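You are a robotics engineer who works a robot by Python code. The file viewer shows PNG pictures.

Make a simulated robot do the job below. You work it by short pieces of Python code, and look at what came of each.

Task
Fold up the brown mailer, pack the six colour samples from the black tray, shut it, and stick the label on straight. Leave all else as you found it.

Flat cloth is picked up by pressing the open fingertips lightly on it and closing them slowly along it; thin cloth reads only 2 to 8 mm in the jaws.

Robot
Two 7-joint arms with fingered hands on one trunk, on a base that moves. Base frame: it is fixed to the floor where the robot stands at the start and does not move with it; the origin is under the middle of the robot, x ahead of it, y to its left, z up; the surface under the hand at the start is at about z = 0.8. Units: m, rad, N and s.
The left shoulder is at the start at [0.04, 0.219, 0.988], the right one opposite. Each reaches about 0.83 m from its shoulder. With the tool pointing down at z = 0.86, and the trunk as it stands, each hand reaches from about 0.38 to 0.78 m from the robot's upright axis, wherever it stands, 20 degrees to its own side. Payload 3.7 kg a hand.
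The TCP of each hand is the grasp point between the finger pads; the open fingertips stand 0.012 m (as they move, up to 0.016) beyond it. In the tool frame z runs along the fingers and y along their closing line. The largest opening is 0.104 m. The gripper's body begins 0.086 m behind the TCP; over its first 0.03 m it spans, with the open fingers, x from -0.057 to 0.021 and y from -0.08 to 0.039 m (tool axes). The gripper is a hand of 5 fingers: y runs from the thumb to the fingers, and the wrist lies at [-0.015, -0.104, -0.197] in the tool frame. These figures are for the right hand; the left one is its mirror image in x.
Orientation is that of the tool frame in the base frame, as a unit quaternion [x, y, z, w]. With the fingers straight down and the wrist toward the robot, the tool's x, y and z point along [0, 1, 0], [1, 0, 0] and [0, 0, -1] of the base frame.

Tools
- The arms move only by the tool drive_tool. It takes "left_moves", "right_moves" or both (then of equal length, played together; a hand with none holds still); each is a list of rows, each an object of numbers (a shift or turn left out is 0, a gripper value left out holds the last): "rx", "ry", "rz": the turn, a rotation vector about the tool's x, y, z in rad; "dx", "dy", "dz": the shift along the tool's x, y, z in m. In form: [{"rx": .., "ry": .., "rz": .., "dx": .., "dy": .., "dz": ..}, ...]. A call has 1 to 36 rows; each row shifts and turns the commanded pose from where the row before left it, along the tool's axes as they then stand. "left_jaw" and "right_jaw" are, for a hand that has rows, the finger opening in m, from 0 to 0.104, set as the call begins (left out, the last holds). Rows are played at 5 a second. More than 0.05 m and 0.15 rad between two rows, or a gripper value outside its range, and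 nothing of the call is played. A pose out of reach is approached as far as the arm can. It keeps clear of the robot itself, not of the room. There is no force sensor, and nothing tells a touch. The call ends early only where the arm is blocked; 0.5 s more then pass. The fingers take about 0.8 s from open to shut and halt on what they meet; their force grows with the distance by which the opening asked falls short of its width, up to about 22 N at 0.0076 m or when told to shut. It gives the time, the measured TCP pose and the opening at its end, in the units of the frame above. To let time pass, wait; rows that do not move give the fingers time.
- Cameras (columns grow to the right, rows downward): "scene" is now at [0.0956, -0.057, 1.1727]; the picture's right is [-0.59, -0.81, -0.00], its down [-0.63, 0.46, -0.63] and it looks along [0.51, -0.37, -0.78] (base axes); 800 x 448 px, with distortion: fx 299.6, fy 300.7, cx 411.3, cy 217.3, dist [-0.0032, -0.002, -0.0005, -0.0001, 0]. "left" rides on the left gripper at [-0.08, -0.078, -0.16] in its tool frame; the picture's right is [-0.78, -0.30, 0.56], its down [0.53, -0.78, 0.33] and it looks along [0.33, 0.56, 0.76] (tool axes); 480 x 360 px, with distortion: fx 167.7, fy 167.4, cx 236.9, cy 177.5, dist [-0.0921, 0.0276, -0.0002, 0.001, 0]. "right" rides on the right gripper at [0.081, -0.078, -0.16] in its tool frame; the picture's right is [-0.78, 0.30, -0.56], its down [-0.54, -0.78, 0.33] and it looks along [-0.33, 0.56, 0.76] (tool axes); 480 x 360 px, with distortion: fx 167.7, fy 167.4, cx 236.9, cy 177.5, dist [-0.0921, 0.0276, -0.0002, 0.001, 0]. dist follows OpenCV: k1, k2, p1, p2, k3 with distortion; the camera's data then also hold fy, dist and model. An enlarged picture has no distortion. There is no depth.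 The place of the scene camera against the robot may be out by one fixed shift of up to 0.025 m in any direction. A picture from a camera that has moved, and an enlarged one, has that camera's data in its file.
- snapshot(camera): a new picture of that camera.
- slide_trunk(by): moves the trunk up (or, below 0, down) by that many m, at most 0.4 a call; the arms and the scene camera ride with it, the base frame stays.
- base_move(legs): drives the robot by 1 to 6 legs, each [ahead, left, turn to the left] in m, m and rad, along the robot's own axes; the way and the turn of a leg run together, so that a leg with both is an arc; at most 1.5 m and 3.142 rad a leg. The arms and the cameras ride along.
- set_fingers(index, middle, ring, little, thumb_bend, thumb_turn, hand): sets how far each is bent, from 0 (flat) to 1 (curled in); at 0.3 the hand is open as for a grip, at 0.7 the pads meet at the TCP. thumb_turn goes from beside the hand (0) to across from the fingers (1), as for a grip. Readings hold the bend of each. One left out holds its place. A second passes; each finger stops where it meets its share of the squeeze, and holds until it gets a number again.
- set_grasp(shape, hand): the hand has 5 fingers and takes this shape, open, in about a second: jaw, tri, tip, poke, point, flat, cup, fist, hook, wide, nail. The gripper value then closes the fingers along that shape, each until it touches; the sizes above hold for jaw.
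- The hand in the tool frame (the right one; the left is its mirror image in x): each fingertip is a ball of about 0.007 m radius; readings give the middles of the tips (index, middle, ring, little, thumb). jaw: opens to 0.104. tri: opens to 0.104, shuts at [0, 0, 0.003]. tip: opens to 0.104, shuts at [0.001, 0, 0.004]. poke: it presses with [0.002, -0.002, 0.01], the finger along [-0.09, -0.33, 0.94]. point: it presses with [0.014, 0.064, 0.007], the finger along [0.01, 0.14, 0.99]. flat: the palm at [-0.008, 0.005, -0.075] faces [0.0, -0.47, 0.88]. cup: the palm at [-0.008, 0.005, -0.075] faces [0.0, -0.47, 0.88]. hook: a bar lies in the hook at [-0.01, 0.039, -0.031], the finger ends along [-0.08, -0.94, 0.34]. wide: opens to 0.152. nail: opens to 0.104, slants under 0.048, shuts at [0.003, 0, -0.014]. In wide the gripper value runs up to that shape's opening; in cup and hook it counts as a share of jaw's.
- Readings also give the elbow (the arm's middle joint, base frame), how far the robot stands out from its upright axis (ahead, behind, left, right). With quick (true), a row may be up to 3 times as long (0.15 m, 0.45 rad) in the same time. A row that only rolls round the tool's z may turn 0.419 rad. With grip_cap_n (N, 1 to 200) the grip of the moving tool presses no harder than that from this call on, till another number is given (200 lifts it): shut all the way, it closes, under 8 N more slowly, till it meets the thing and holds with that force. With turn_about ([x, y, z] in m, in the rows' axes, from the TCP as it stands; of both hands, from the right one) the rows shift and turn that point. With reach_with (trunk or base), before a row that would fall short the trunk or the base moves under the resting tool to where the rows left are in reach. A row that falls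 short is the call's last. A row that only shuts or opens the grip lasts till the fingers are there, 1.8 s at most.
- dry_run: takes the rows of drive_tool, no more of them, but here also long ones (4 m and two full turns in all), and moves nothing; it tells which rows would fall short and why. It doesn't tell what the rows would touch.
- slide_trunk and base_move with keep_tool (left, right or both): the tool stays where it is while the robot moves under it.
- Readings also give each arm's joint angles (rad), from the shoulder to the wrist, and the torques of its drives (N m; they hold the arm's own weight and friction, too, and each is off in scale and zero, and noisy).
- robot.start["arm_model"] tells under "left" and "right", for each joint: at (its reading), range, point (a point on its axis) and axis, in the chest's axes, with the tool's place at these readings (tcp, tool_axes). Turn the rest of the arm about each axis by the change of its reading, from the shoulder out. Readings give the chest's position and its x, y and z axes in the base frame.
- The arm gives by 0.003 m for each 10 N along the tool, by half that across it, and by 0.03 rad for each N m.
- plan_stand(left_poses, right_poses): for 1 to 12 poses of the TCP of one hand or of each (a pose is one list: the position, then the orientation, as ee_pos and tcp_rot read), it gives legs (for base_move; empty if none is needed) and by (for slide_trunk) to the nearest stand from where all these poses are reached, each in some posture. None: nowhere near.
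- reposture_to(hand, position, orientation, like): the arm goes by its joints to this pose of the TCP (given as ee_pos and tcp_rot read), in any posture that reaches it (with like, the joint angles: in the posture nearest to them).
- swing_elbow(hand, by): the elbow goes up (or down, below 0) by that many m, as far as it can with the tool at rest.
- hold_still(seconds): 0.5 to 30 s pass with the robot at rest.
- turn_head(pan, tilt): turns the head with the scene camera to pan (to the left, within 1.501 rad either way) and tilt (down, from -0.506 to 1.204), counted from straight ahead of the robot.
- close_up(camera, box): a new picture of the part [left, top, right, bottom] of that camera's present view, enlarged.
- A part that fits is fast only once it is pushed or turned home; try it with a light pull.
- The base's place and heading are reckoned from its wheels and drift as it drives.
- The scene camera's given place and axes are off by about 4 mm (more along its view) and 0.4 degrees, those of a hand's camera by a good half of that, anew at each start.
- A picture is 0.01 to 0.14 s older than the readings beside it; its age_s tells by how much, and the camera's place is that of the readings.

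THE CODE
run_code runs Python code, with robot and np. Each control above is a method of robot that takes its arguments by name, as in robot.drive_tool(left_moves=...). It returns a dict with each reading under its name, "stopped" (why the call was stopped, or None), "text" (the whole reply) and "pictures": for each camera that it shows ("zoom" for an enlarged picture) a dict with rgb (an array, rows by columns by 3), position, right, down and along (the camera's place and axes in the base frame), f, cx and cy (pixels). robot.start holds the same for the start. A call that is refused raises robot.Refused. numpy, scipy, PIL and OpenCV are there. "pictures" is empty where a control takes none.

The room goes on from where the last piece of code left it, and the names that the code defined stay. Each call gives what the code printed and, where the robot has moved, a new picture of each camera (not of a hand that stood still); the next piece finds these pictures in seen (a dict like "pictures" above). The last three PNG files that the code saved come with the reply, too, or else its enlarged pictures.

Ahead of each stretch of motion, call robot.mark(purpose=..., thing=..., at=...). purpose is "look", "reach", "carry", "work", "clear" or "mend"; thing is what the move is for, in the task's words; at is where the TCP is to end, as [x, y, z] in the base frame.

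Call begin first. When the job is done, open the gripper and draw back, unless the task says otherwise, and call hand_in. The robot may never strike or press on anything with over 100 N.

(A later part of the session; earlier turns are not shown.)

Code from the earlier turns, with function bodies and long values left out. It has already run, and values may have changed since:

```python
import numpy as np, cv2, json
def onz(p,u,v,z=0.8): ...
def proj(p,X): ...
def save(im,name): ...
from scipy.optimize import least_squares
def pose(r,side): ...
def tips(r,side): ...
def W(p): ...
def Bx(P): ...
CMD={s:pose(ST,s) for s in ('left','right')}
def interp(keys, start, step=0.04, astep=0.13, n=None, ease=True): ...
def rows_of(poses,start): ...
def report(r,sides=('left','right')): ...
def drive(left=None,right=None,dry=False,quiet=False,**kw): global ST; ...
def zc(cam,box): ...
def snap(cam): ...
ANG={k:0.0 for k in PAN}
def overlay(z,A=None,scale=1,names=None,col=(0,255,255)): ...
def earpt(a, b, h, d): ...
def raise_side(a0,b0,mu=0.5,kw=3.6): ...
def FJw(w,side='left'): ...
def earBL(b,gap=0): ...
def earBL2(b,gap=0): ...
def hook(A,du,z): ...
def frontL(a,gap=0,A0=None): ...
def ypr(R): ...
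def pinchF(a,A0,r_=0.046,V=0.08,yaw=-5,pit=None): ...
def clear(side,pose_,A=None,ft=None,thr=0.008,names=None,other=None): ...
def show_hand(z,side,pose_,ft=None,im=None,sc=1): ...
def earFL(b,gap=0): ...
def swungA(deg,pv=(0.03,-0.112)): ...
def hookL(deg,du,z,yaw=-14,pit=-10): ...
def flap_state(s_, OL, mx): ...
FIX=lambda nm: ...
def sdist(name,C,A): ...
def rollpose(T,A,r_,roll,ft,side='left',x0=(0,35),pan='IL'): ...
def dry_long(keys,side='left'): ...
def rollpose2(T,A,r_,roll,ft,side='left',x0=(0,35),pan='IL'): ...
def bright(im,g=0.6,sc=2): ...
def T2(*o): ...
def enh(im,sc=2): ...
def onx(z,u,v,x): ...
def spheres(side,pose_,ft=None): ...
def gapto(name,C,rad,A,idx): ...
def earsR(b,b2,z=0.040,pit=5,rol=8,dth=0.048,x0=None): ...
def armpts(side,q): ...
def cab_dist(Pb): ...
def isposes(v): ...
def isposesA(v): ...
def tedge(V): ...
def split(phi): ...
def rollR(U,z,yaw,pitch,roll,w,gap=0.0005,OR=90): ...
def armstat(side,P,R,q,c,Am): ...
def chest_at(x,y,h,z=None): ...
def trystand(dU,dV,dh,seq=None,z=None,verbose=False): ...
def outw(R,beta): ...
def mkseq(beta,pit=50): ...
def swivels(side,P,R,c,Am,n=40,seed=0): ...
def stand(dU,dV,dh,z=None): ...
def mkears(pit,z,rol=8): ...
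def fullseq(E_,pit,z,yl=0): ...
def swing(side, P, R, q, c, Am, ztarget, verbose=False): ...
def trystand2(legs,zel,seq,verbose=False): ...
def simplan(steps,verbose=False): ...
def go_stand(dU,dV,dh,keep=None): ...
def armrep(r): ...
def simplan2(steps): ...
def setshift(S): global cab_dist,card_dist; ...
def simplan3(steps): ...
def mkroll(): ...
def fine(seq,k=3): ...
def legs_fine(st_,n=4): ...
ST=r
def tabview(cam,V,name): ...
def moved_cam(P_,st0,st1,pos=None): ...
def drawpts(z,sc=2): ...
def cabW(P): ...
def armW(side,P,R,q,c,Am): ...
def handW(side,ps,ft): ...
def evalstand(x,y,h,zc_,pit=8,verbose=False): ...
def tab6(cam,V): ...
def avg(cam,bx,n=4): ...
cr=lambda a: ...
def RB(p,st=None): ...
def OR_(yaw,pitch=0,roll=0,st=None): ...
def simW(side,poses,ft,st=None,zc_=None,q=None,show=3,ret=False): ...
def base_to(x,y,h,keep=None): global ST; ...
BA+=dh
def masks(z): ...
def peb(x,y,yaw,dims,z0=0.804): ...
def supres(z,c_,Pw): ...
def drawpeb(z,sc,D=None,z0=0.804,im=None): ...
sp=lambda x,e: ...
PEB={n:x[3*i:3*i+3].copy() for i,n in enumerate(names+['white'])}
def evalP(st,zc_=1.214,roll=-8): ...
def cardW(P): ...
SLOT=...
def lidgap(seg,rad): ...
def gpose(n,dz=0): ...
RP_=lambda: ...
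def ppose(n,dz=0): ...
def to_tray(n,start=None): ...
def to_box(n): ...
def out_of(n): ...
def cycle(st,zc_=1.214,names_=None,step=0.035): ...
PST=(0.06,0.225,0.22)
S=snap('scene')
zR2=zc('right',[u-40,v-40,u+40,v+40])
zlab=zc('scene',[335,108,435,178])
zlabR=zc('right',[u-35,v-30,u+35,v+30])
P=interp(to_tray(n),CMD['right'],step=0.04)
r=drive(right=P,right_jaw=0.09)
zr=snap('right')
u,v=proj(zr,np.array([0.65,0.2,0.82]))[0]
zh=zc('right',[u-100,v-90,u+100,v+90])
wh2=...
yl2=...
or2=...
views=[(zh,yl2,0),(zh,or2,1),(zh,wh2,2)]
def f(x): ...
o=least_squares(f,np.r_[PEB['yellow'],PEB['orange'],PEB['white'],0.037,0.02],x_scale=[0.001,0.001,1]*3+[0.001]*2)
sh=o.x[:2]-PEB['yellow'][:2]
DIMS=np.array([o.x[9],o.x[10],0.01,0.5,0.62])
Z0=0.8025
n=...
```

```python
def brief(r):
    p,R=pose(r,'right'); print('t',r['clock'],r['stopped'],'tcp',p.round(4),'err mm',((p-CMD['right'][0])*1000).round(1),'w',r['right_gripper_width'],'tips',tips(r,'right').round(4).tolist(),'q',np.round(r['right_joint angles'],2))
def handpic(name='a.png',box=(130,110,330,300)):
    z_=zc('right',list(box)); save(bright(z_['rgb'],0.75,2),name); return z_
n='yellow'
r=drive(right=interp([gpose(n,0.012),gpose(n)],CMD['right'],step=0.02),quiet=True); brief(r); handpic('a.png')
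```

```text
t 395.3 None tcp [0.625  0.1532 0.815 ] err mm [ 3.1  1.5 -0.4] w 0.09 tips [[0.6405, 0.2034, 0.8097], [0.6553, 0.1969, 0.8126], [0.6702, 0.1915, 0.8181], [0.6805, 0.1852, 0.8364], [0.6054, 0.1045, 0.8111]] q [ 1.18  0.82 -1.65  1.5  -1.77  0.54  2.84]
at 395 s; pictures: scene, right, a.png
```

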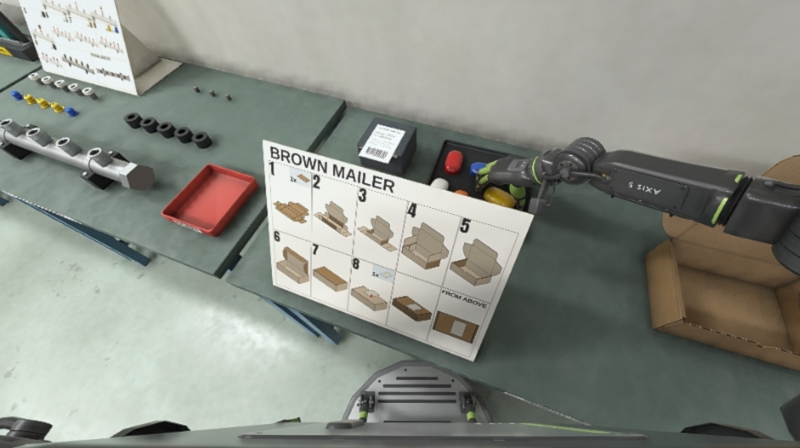

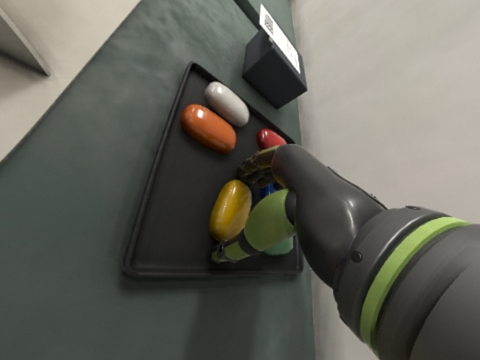

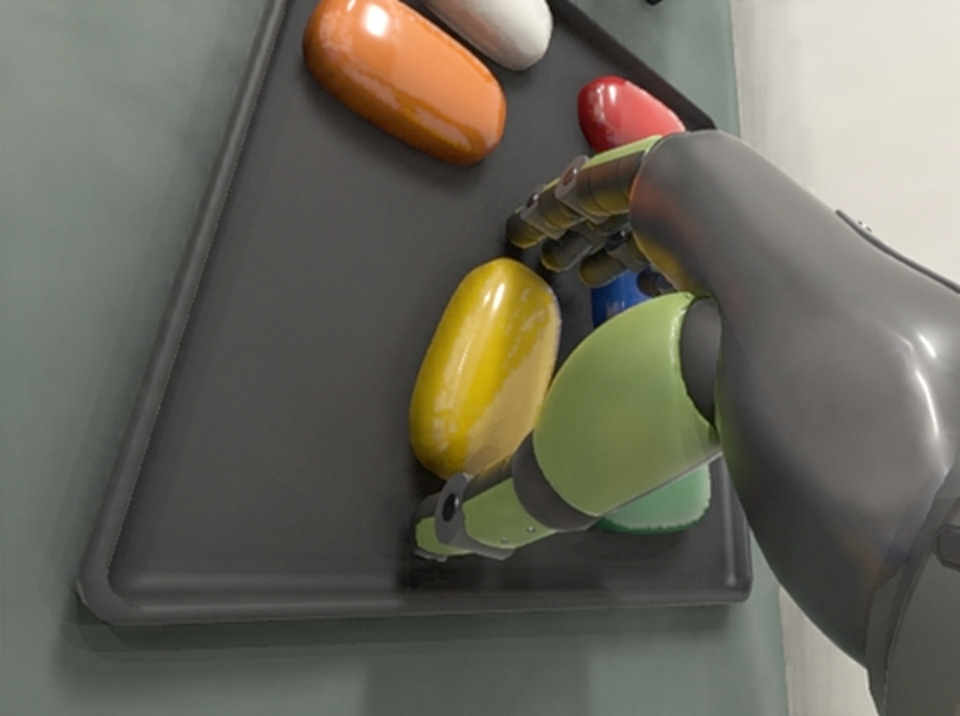

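```python
g=gpose(n,0.001); g=(g[0]-np.array([0.002,0.001,0]),g[1])
r=drive(right=[g,g,g],right_jaw=0.062,grip_cap_n=10,quiet=True); brief(r)
robot.mark(purpose='carry',thing='yellow colour sample',at=ppose(n)[0].tolist())
r=drive(right=interp([gpose(n,0.045)],CMD['right'],n=3),quiet=True); brief(r); zz=handpic('a.png')
```

```text
t 396.3 None tcp [0.6216 0.1508 0.8166] err mm [1.7 0.1 0.2] w 0.068 tips [[0.6322, 0.1916, 0.8116], [0.6485, 0.1858, 0.8142], [0.6607, 0.1753, 0.8202], [0.6745, 0.1711, 0.8346], [0.6068, 0.1142, 0.8141]] q [ 1.18  0.83 -1.65  1.51 -1.78  0.54  2.85]
t 397.4 None tcp [0.6247 0.1535 0.8607] err mm [2.8 1.8 0.3] w 0.066 tips [[0.6356, 0.1937, 0.8551], [0.6513, 0.187, 0.8585], [0.6633, 0.1757, 0.8644], [0.6776, 0.1728, 0.8784], [0.6099, 0.1169, 0.8582]] q [ 1.25  0.87 -1.61  1.59 -1.77  0.63  2.88]
at 397 s; pictures: scene, right, a.png
```

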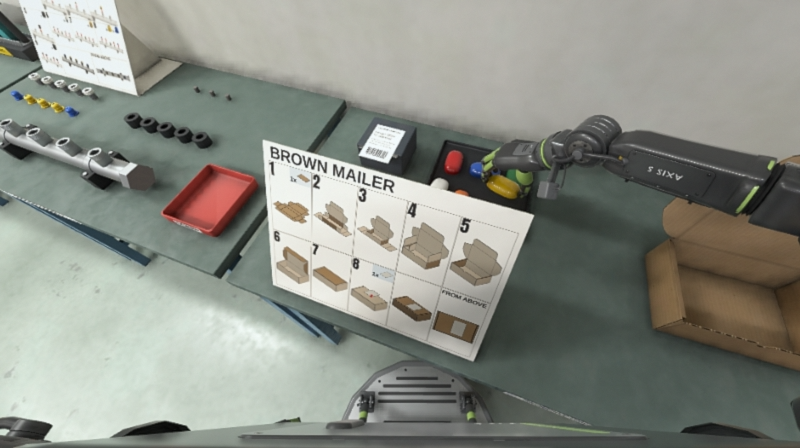

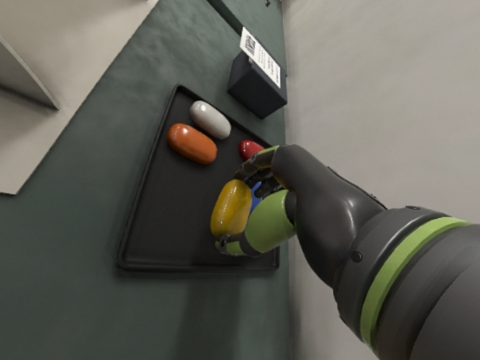

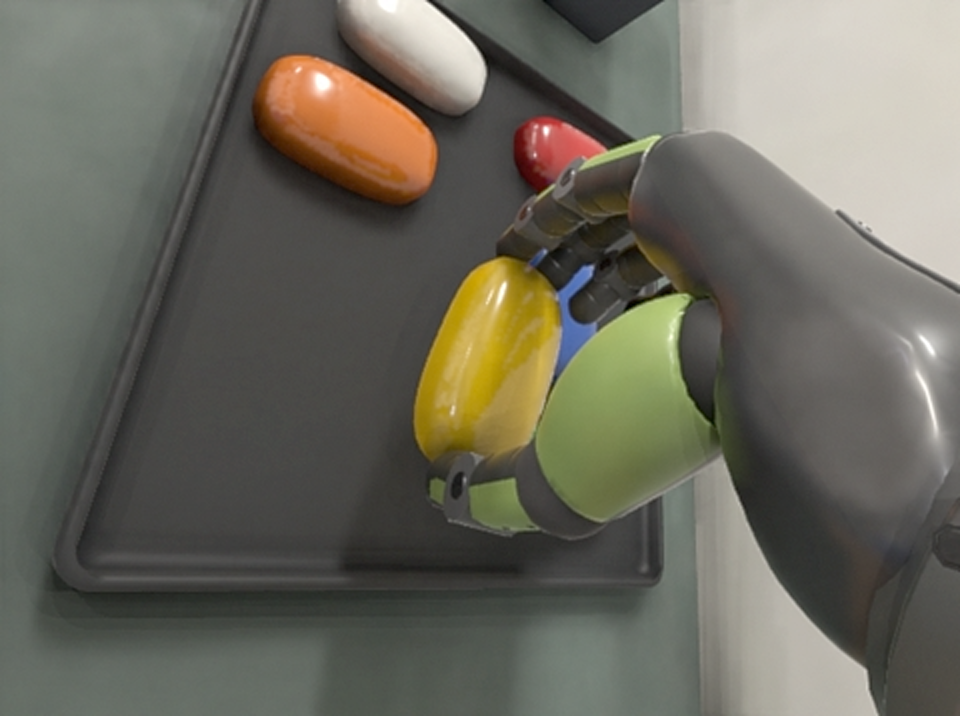

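```python
def carry(n,dz=0.002,w=None):
    K=to_box(n)[1:-1]+[ppose(n,0.014),ppose(n,dz)]
    P=interp(K[:-2],CMD['right'],step=0.042,ease=False); P[0:0]=[]; P+=interp(K[-2:],P[-1],step=0.02)
    ft=ST['right_fingertips']; worst={}
    for p in P:
        for k,v in clear('right',p,ANG,ft,thr=0.006).items():
            if k not in('table','base') and (k not in worst or v[1]<worst[k][1]): worst[k]=v
    t=robot.dry_run(right_moves=rows_of(P,CMD['right']))['text'].split('\n')[0]; print(len(P),worst,t)
    assert 'every row' in t and all(v[1]>0 for v in worst.values())
    robot.mark(purpose='carry',thing=n+' colour sample',at=P[-1][0].tolist())
    r=drive(right=P,quiet=True); brief(r); return r
r=carry('yellow'); zr=snap('right'); save(overlay(zr,ANG,2.5),'a.png')
```

```text
18 {} every row is in reach
t 401.4 None tcp [ 0.4149 -0.3354  0.8186] err mm [ 0.1 -1.8  0.2] w 0.0659 tips [[0.4131, -0.2942, 0.8135], [0.4299, -0.2954, 0.8163], [0.4448, -0.3024, 0.8223], [0.4592, -0.3007, 0.8364], [0.4121, -0.3748, 0.8162]] q [ 1.19  1.6  -2.1   1.   -0.3   1.2   0.63]
at 401 s; pictures: scene, right, a.png
```

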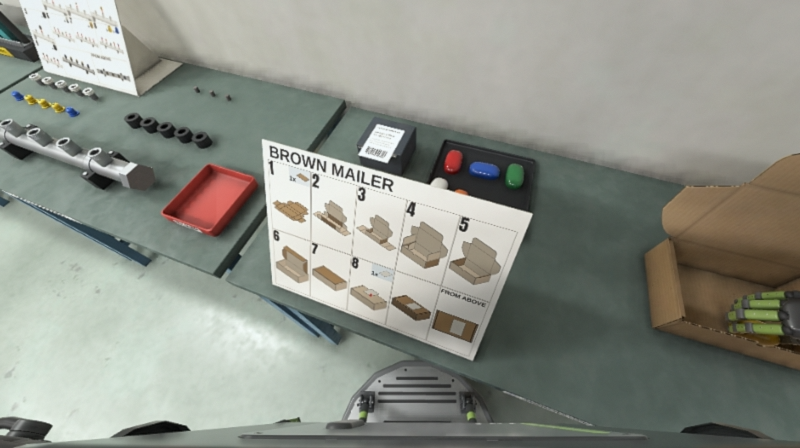

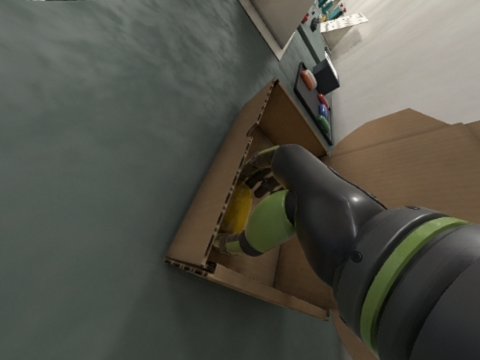

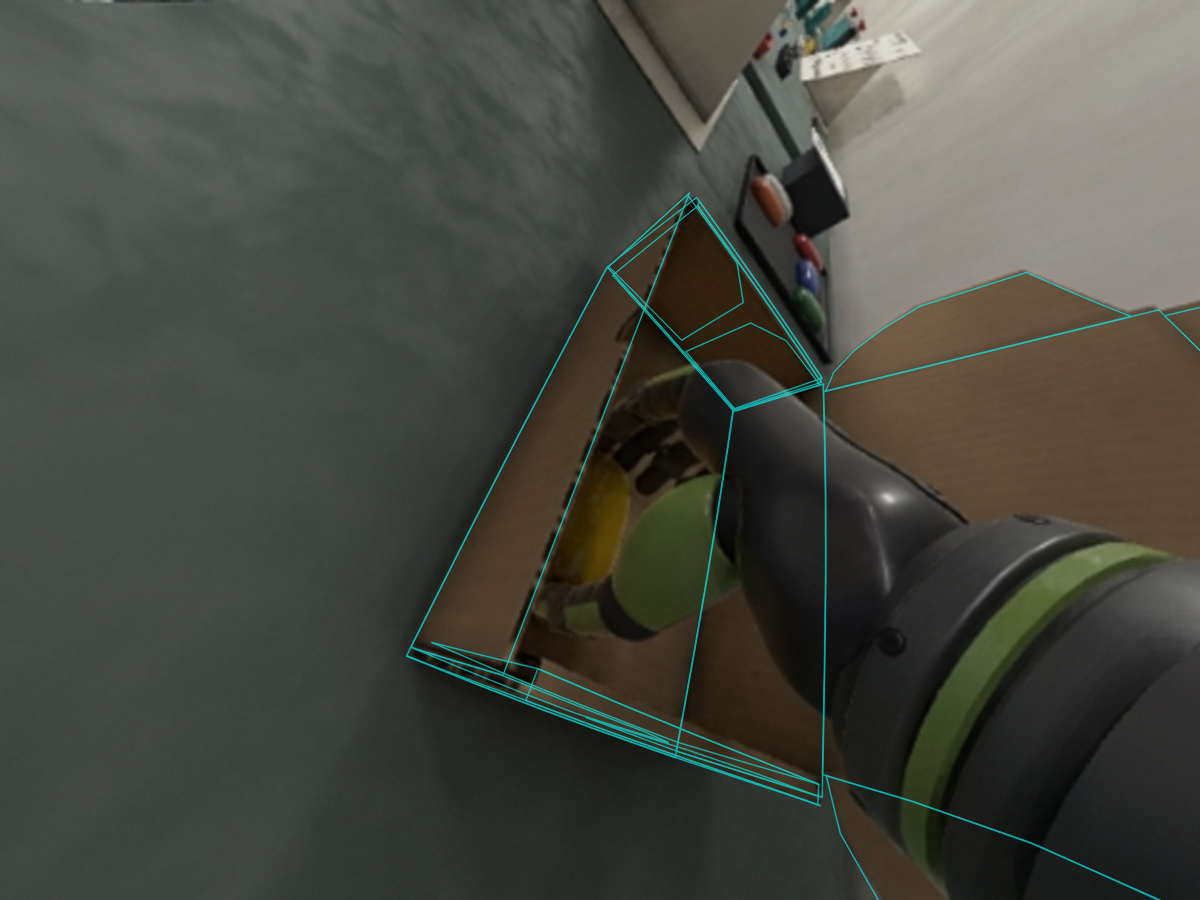

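```python
def next_one(prev,n,wopen):
    p0=CMD['right']; P=[p0]+interp([ppose(prev,0.012)]+out_of(prev)+to_tray(n),p0,step=0.042)
    t=robot.dry_run(right_moves=rows_of(P+[gpose(n)],CMD['right']))['text'].split('\n')[0]; print(len(P),t); assert 'every row' in t
    robot.mark(purpose='reach',thing=n+' colour sample',at=gpose(n)[0].tolist())
    r=drive(right=P,right_jaw=wopen,quiet=True); brief(r)
    zr=snap('right'); u,v=proj(zr,np.array([*PEB[n][:2],0.82]))[0]; zh=zc('right',[u-80,v-80,u+80,v+60]); save(drawpeb(zh,2,z0=Z0),'a.png'); return zh
PEB0={k:v.copy() for k,v in PEB.items()}
zh=next_one('yellow','green',0.082); del PEB['yellow']
```

```text
18 every row is in reach
t 406.2 None tcp [0.6998 0.1182 0.871 ] err mm [1.5 0.9 0.6] w 0.0831 tips [[0.6989, 0.1679, 0.8663], [0.7146, 0.1655, 0.8686], [0.7303, 0.1642, 0.8752], [0.744, 0.1648, 0.8913], [0.6966, 0.069, 0.8684]] q [ 1.27  0.7  -1.52  1.01 -1.12  0.91  1.87]
at 406 s; pictures: scene, right, a.png
```

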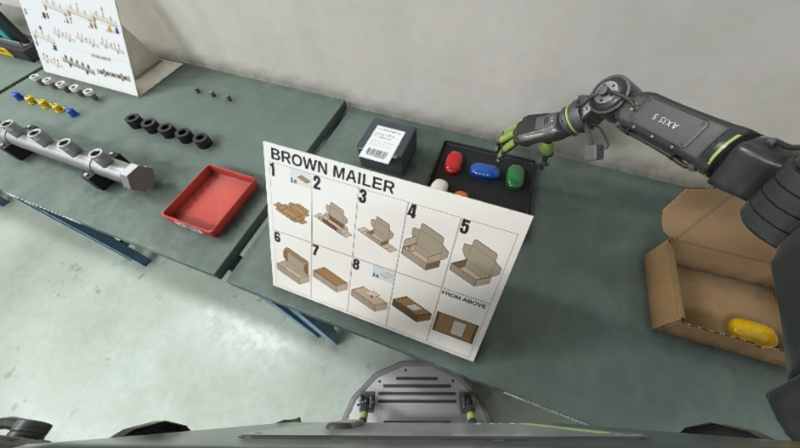

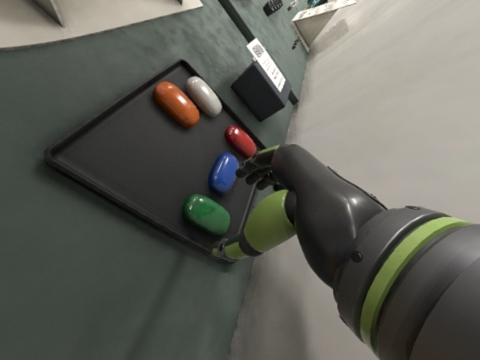

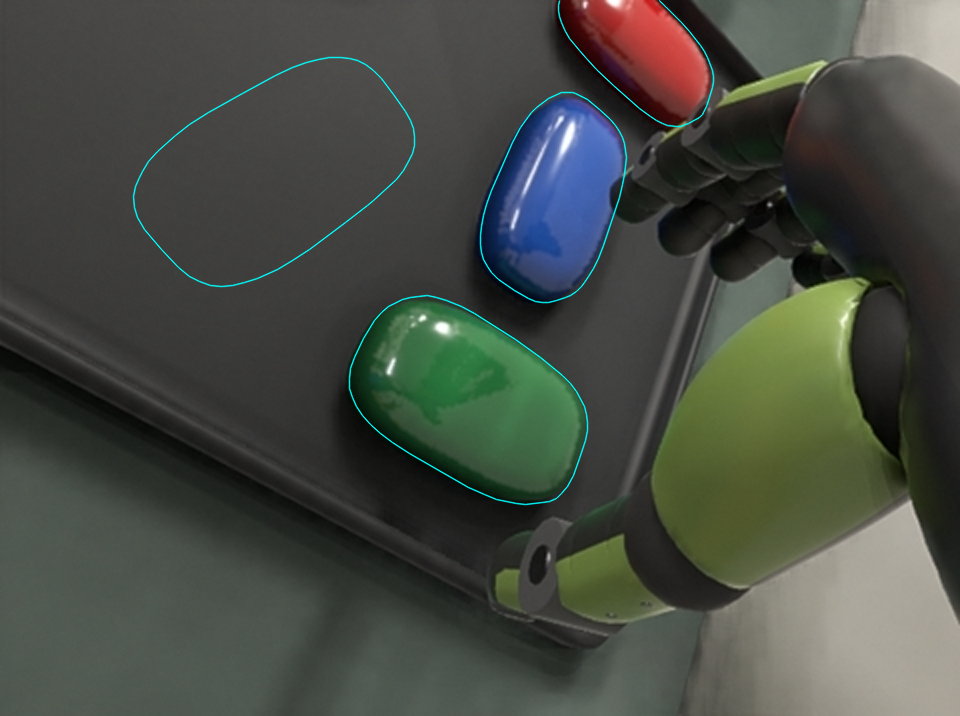

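```python
def pick(n,wopen,wshut,bias=(0,0,0)):
    b=np.array([-0.002,-0.001,0.0007])+np.array(bias); sh=lambda p:(p[0]+b,p[1])
    r=drive(right=interp([sh(gpose(n,0.014)),sh(gpose(n))],CMD['right'],step=0.02),right_jaw=wopen,quiet=True); brief(r)
    if r['stopped'] or pose(r,'right')[0][2]-CMD['right'][0][2]>0.0035: print('not down'); handpic('b.png'); return None
    g=CMD['right']; g2=(g[0]-np.array([bias[0],bias[1],0]),g[1])
    r=drive(right=[g2,g2,g2]+interp([sh(gpose(n,0.045))],g2,n=3),right_jaw=wshut,quiet=True); brief(r); handpic('b.png'); return r
r=pick('green',0.05,0.03,(0,-0.0015,0))
```

```text
t 407.6 None tcp [0.6987 0.1158 0.8176] err mm [2.4 1.  1.5] w 0.0474 tips [[0.6953, 0.1466, 0.8128], [0.7128, 0.1473, 0.815], [0.7279, 0.1466, 0.8211], [0.7424, 0.1478, 0.8346], [0.6966, 0.0854, 0.8149]] q [ 1.17  0.64 -1.49  0.88 -1.08  0.87  1.74]
t 409.2 None tcp [0.6988 0.1166 0.8625] err mm [2.5 1.8 1.4] w 0.0344 tips [[0.6947, 0.1409, 0.8571], [0.7117, 0.1404, 0.8597], [0.7269, 0.1346, 0.8656], [0.7397, 0.1346, 0.8811], [0.6975, 0.0905, 0.8599]] q [ 1.25  0.7  -1.52  1.   -1.12  0.9   1.85]
at 409 s; pictures: scene, right, b.png
```

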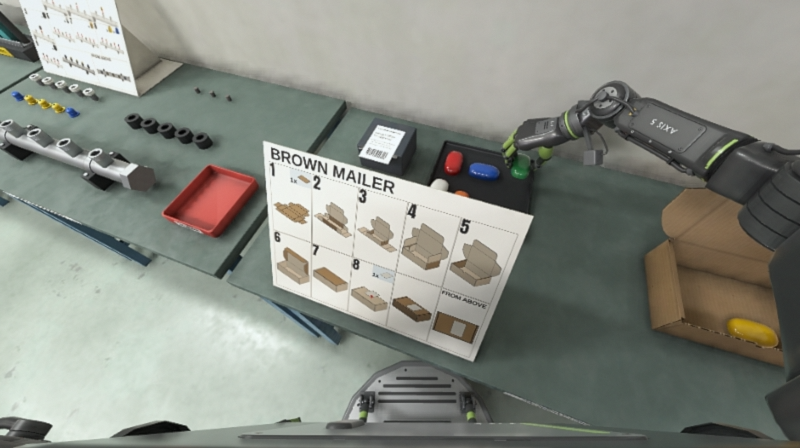

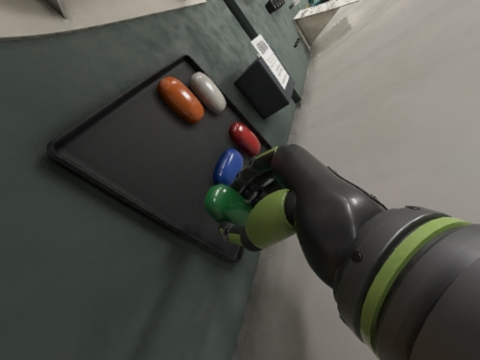

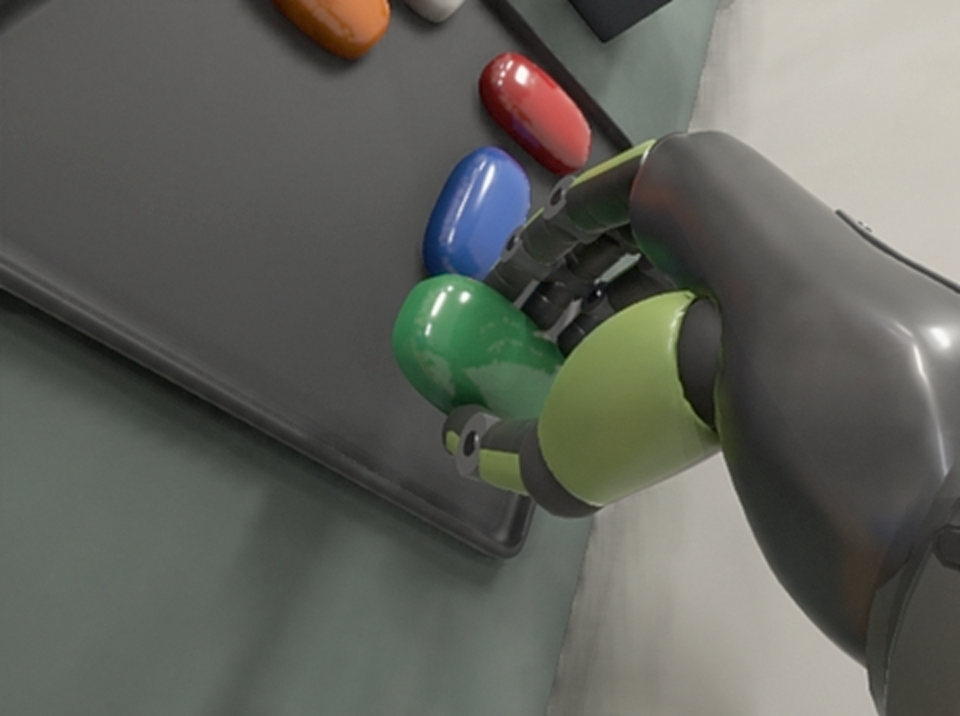

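```python
def inbox(n,guess):
    S=snap('scene'); g=W((guess[0],guess[1],0.013)); u,v=proj(S,g)[0]; u=min(u,799-45); z_=zc('scene',[u-45,v-25,u+45,v+25]); m=masks(z_)[n]
    o=least_squares(lambda x:supres(z_,m,peb(*x,DIMS,0.803)),[g[0],g[1],BA+guess[2]],x_scale=[0.001,0.001,1],loss='soft_l1')
    print(n,Bx((o.x[0],o.x[1],0.8)).round(4),round(o.x[2]-BA,1),np.abs(o.fun).mean().round(2)); save(drawpeb(z_,1.2,{n:o.x},0.803),'c.png'); return o.x
INB={}; INB['yellow']=inbox('yellow',(-0.034,-0.047,90))
Uy=Bx((*INB['yellow'][:2],0.8))[0]; Ub=float(np.clip(Uy+0.021+0.0376+0.004,0.024,0.033)); print(Ub)
for k in ('green','orange','red','white'): SLOT[k]=(Ub,)+SLOT[k][1:]
r=carry('green',0.003); zr=snap('right'); save(overlay(zr,ANG,2),'b.png')
```

```text
yellow [-0.0329 -0.0478  0.    ] 90.5 0.76
0.02971939063622614
19 {'TR': ('th', 0), 'IR': ('th', 0), 'BR': ('th', 6)} every row is in reach
Traceback (most recent call last):
  File "code231", line 8, in <module>
    r=carry('green',0.003); zr=snap('right'); save(overlay(zr,ANG,2),'b.png')
  File "code228", line 9, in carry
    assert 'every row' in t and all(v[1]>0 for v in worst.values())
           ^^^^^^^^^^^^^^^^^^^^^^^^^^^^^^^^^^^^^^^^^^^^^^^^^^^^^^^^
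AssertionError
at 409 s; pictures: scene, c.png
```

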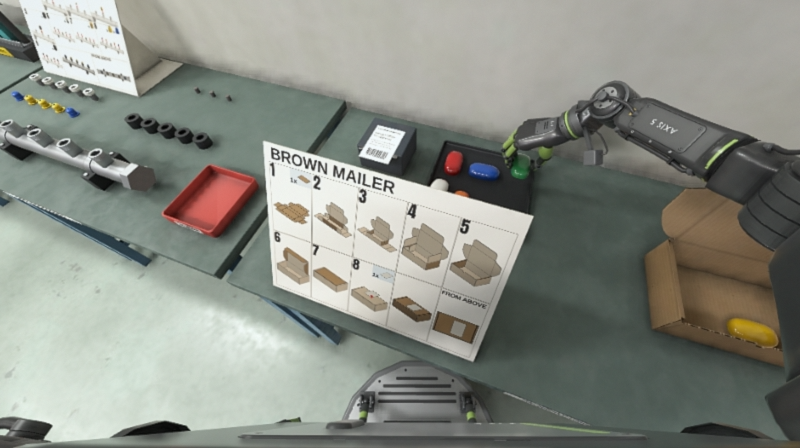

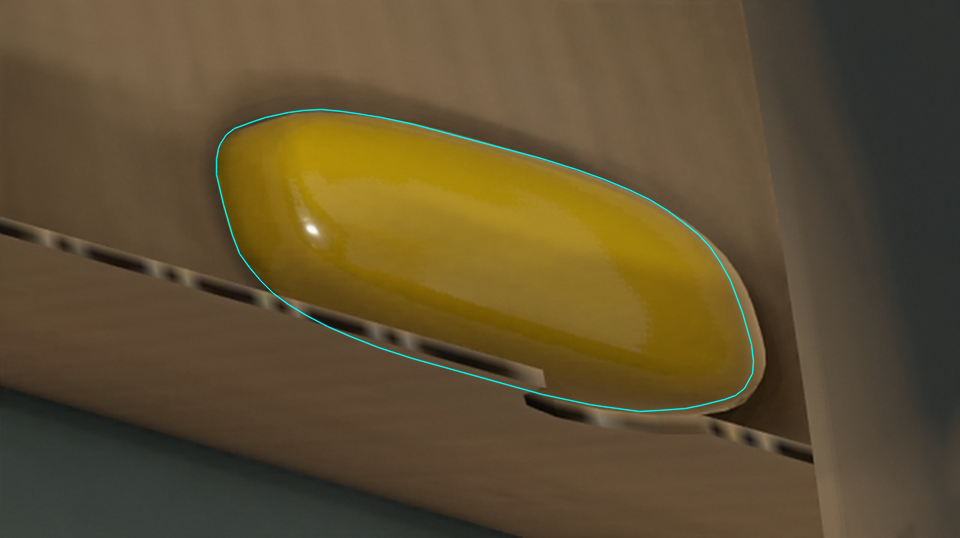

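```python
import inspect
SLOT['green']=(0.0297,-0.0605,0); SLOT['orange']=(0.0297,0.000,0); SLOT['red']=(0.0297,0.060,0); SLOT['white']=(0.0297,0.0,0.02)
r=carry('green',0.003)
```

```text
19 {'TR': ('th', 5), 'IR': ('th', 5)} every row is in reach
t 414.2 None tcp [ 0.4784 -0.3517  0.8215] err mm [1.6 0.4 2.1] w 0.0337 tips [[0.4745, -0.3273, 0.8162], [0.4915, -0.328, 0.8187], [0.5067, -0.3351, 0.8256], [0.5195, -0.3341, 0.8401], [0.4761, -0.3765, 0.8182]] q [ 0.96  1.33 -1.88  0.53 -0.22  1.42  0.62]
at 414 s; pictures: scene, right
```

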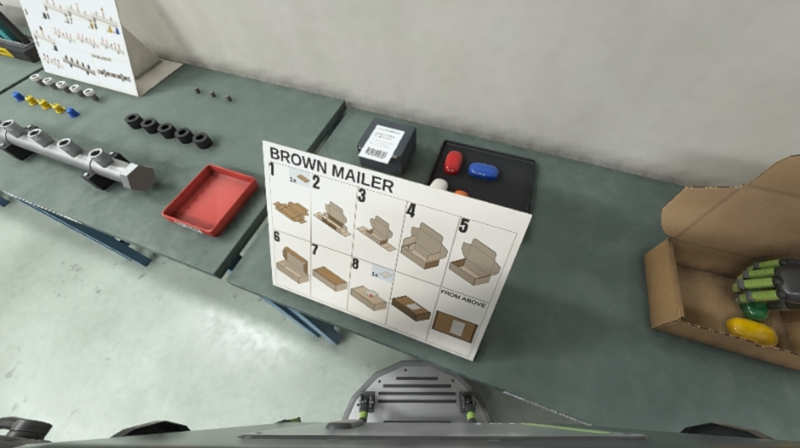

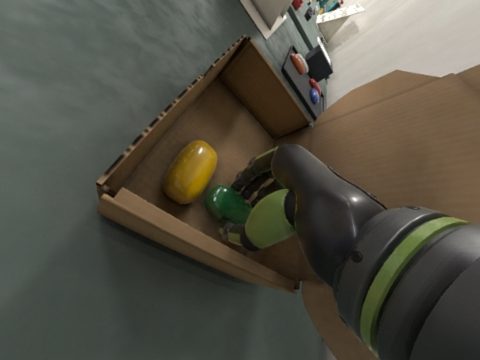

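```python
zh=next_one('green','blue',0.046); del PEB['green']
```

```text
20 every row is in reach
t 419.9 None tcp [0.7034 0.1945 0.8718] err mm [2.8 0.9 1.4] w 0.045 tips [[0.6984, 0.2244, 0.8663], [0.7157, 0.2248, 0.8689], [0.7304, 0.2239, 0.8753], [0.7444, 0.2252, 0.8904], [0.7033, 0.1631, 0.8685]] q [ 1.3   0.52 -1.55  0.91 -1.13  0.9   1.91]
at 420 s; pictures: scene, right, a.png
```

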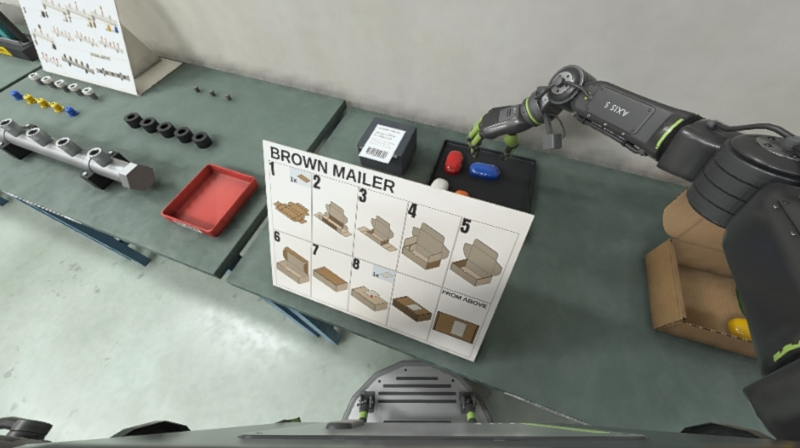

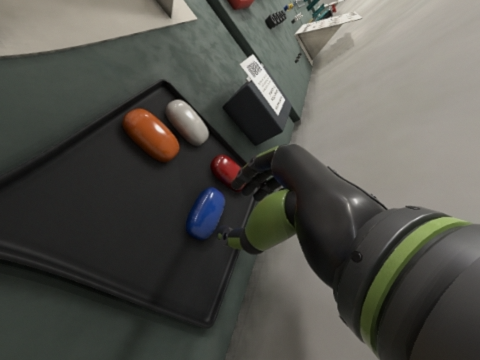

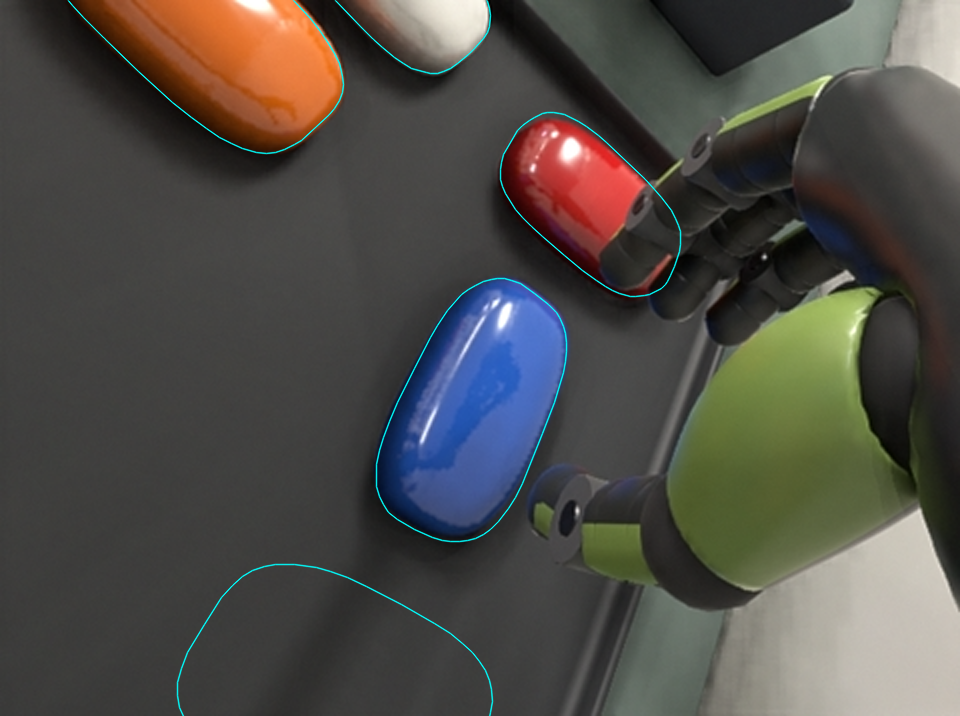

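```python
r=pick('blue',0.087,0.062)
```

```text
t 421.1 None tcp [0.6999 0.1945 0.8173] err mm [1.3 1.9 1.2] w 0.0876 tips [[0.6954, 0.2455, 0.812], [0.7131, 0.244, 0.8143], [0.7287, 0.2445, 0.8211], [0.7415, 0.2444, 0.8391], [0.6995, 0.1427, 0.814]] q [ 1.2   0.46 -1.52  0.78 -1.1   0.86  1.78]
t 423.3 None tcp [0.7004 0.1927 0.8606] err mm [ 1.8  0.1 -0.5] w 0.0654 tips [[0.6959, 0.2337, 0.8557], [0.7126, 0.2329, 0.8578], [0.7279, 0.2284, 0.8645], [0.7412, 0.2292, 0.8776], [0.7002, 0.1532, 0.8579]] q [ 1.28  0.52 -1.55  0.91 -1.13  0.89  1.9 ]
at 423 s; pictures: scene, right, b.png
```

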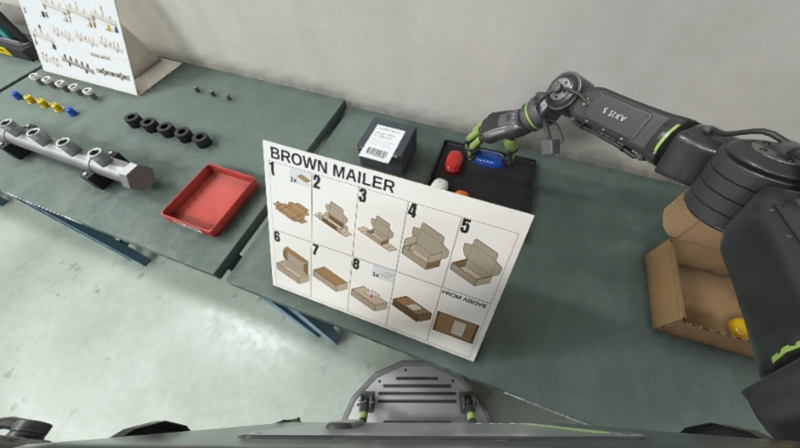

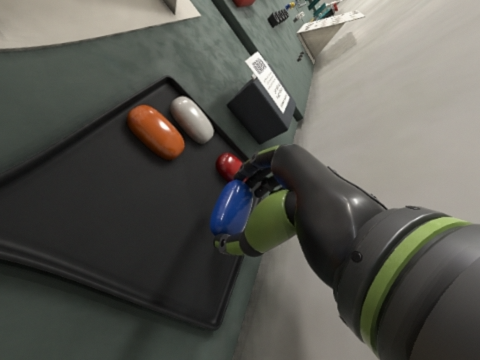

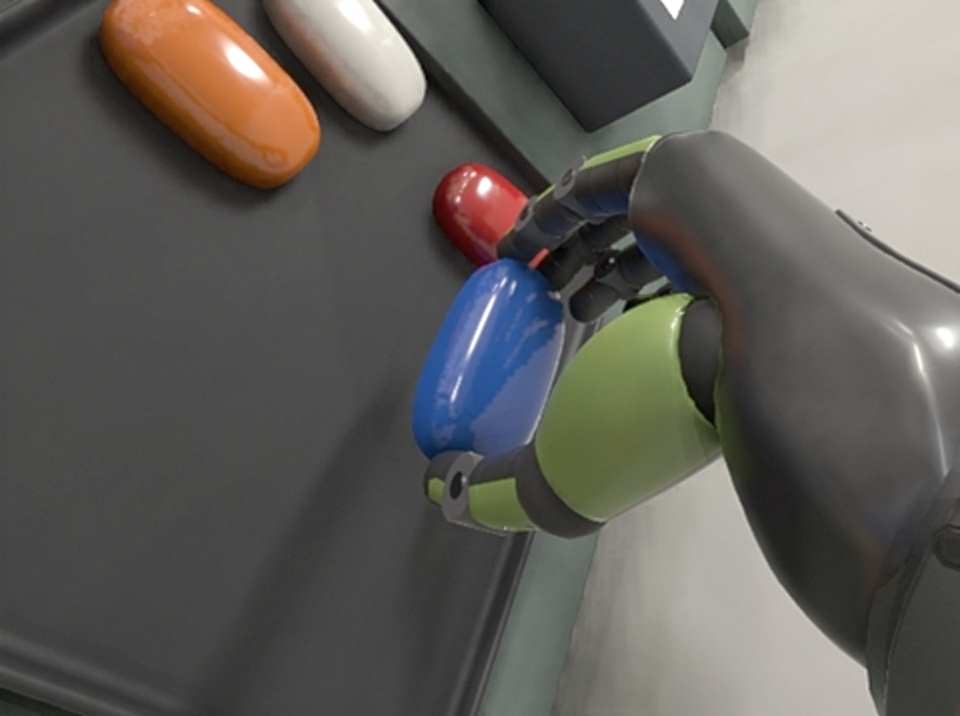

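```python
r=carry('blue',0.003)
```

```text
18 {} every row is in reach
t 427.9 None tcp [ 0.4234 -0.2392  0.8214] err mm [1.  0.7 2. ] w 0.0653 tips [[0.4212, -0.198, 0.8166], [0.4378, -0.1998, 0.8187], [0.4528, -0.2051, 0.8254], [0.466, -0.205, 0.8385], [0.4211, -0.2786, 0.8186]] q [ 1.25  1.71 -2.    1.45 -0.55  0.93  0.92]
at 428 s; pictures: scene, right
```

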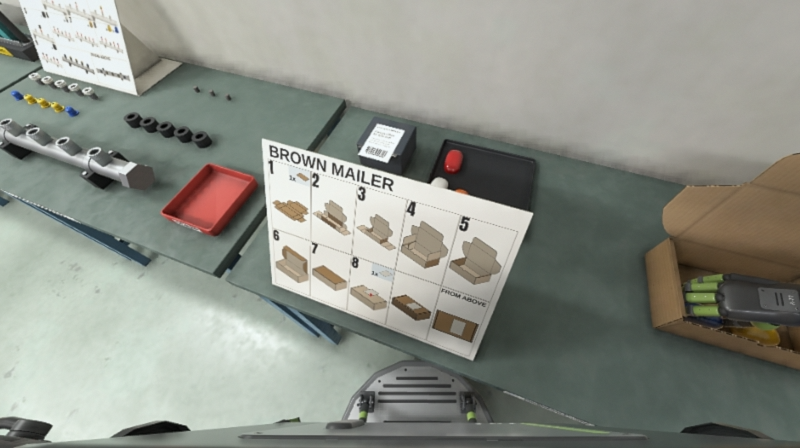

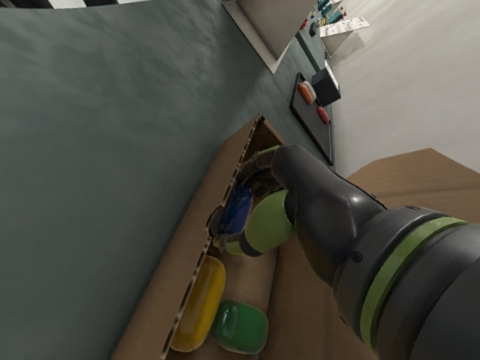

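```python
zh=next_one('blue','orange',0.078); del PEB['blue']
```

```text
17 every row is in reach
t 433.2 None tcp [0.5862 0.244  0.8689] err mm [ 1.5 -0.1 -1.5] w 0.079 tips [[0.5899, 0.2905, 0.8641], [0.606, 0.2863, 0.8669], [0.6214, 0.2837, 0.873], [0.6342, 0.2803, 0.8878], [0.5772, 0.1971, 0.8658]] q [ 1.34  0.69 -1.7   1.61 -1.76  0.64  2.89]
at 433 s; pictures: scene, right, a.png
```

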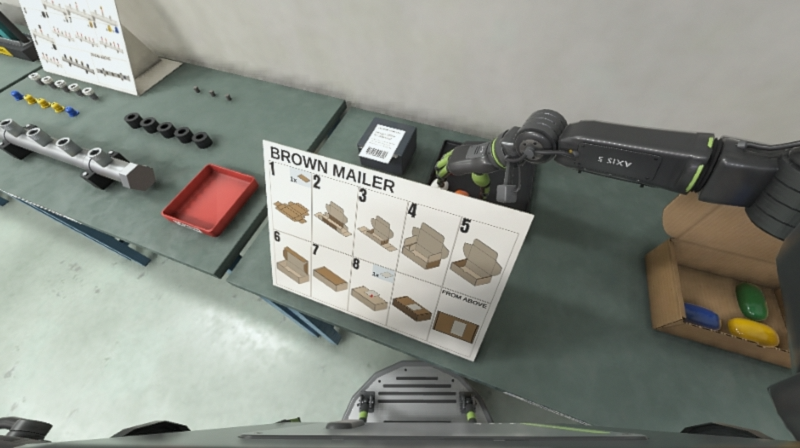

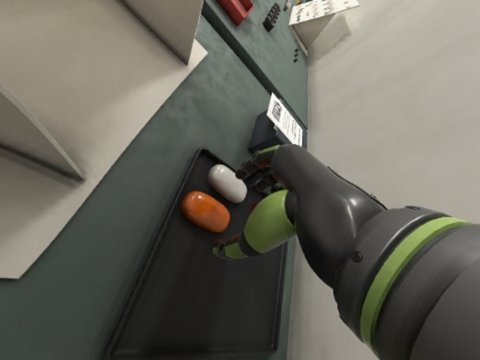

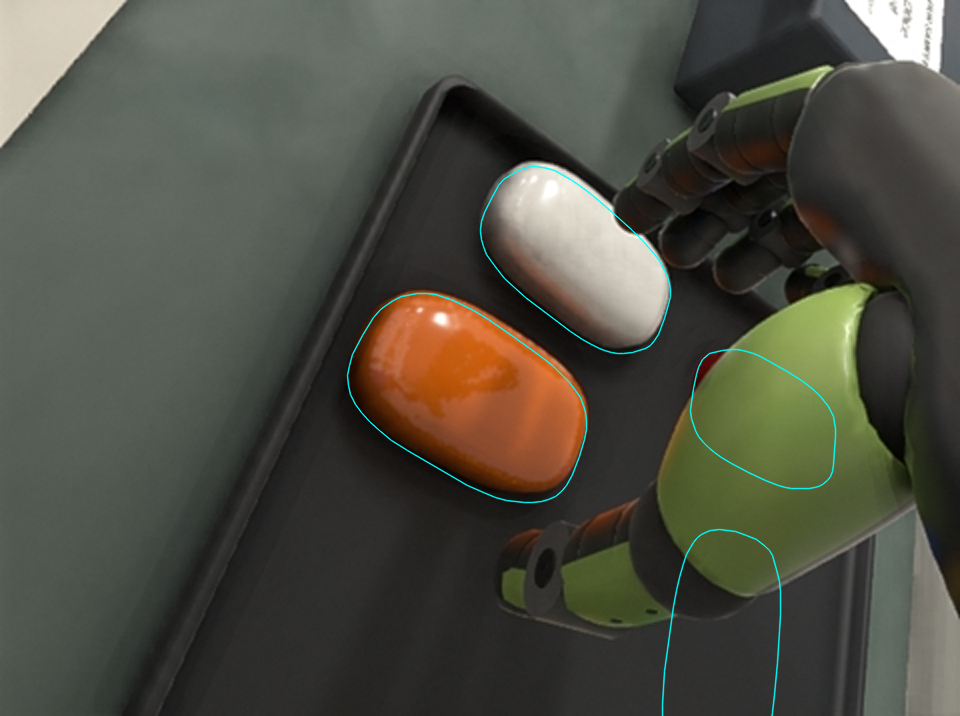

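```python
print(robot.dry_run(right_moves=rows_of(interp([gpose('orange',0.014),gpose('orange')],CMD['right'],step=0.02),CMD['right']))['text'].split('\n')[0])
zlab2=zc('right',[240,80,340,170]); save(bright(zlab2['rgb'],1,1.5),'c.png')
r=pick('orange',0.048,0.030,bias=(0,0.0005,0))
```

```text
every row is in reach
t 434.5 None tcp [0.5835 0.2446 0.8157] err mm [ 0.8  1.  -0.4] w 0.0474 tips [[0.5849, 0.2749, 0.8122], [0.5998, 0.2715, 0.8136], [0.6156, 0.2712, 0.8194], [0.63, 0.2706, 0.8334], [0.5778, 0.2146, 0.8129]] q [ 1.23  0.65 -1.72  1.52 -1.81  0.55  2.85]
t 436.7 None tcp [0.5849 0.2422 0.8607] err mm [ 2.2 -1.4 -0.4] w 0.0354 tips [[0.5837, 0.2675, 0.8559], [0.6005, 0.2648, 0.8578], [0.6165, 0.2578, 0.8647], [0.6293, 0.2553, 0.8789], [0.5801, 0.2168, 0.8581]] q [ 1.32  0.69 -1.71  1.61 -1.78  0.62  2.9 ]
at 437 s; pictures: scene, right, c.png, b.png
```

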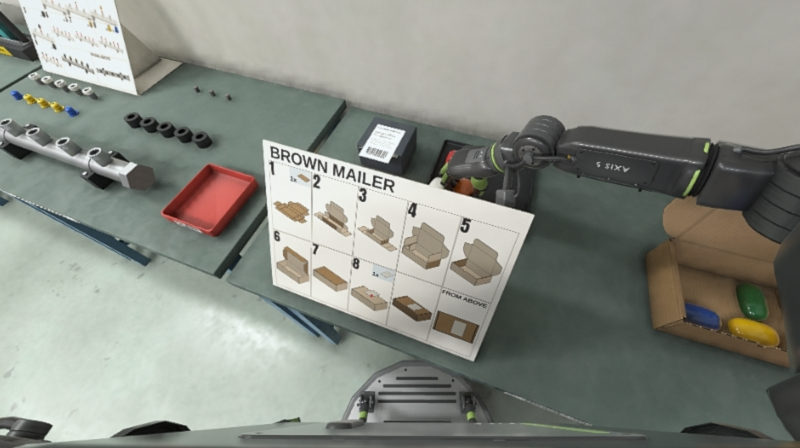

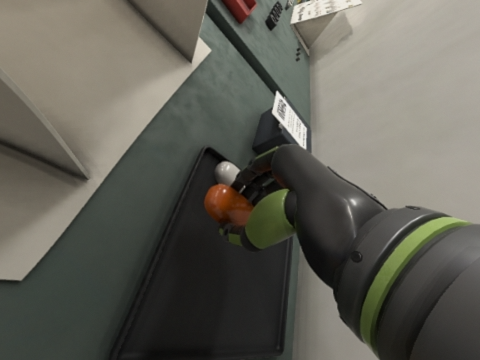

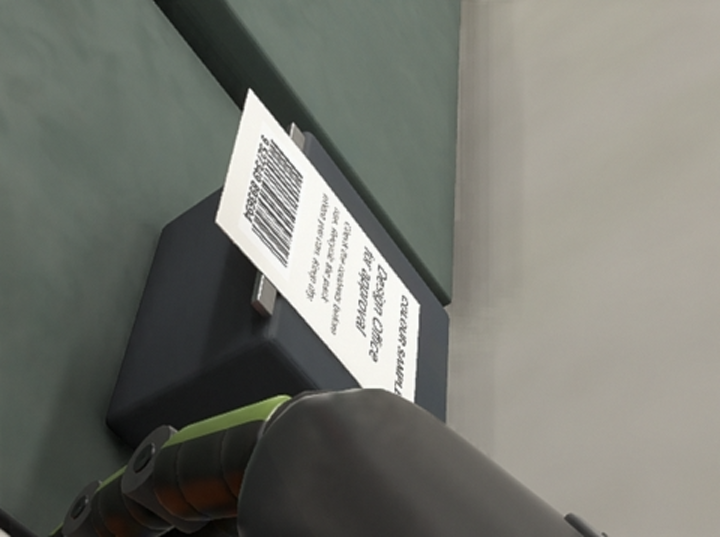

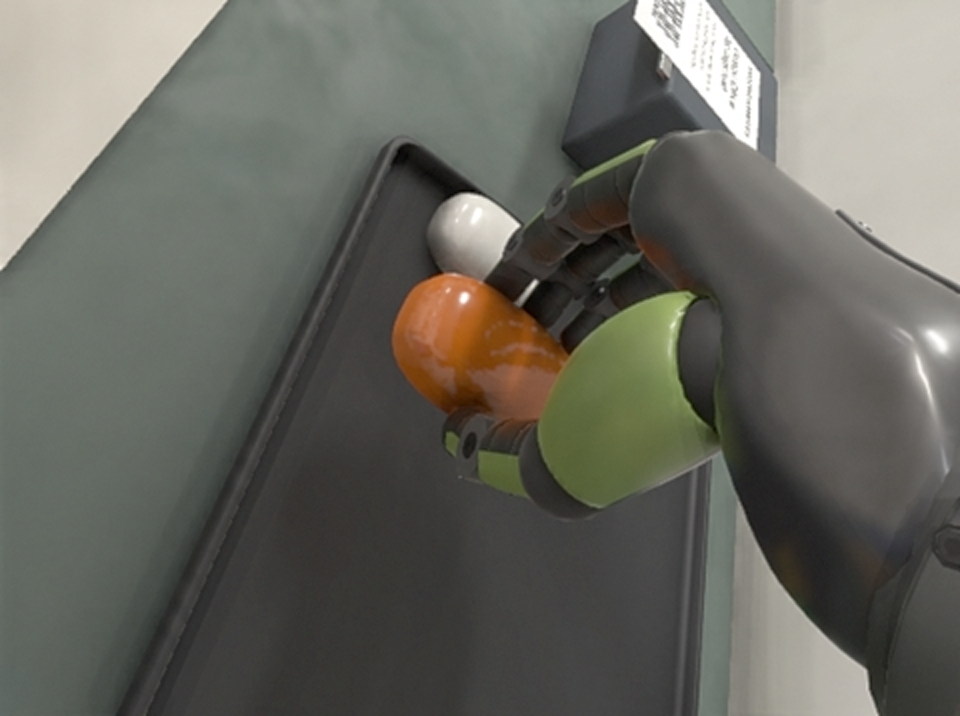

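```python
g_=inbox('green',(0.03,-0.06,0))
gv=Bx((g_[0],g_[1],0.8))[1]; print(gv)
SLOT['orange']=(0.0297,max(0.0,gv+0.060),0); print(SLOT['orange'])
if SLOT['orange'][1]<0.006: r=carry('orange',0.003)
```

```text
green [ 0.031 -0.066  0.   ] -24.4 5.25
-0.06597507955912282
(0.0297, 0.0, 0)
19 {'B': ('tip3', 5)} every row is in reach
t 441.6 None tcp [ 0.4837 -0.2916  0.8199] err mm [2.1 0.2 0.5] w 0.0355 tips [[0.4798, -0.2666, 0.8152], [0.4955, -0.2674, 0.8172], [0.5121, -0.2749, 0.8239], [0.5266, -0.274, 0.8379], [0.4815, -0.3173, 0.8173]] q [ 1.11  1.49 -1.88  1.   -0.4   1.15  0.81]
at 442 s; pictures: scene, right, c.png
```

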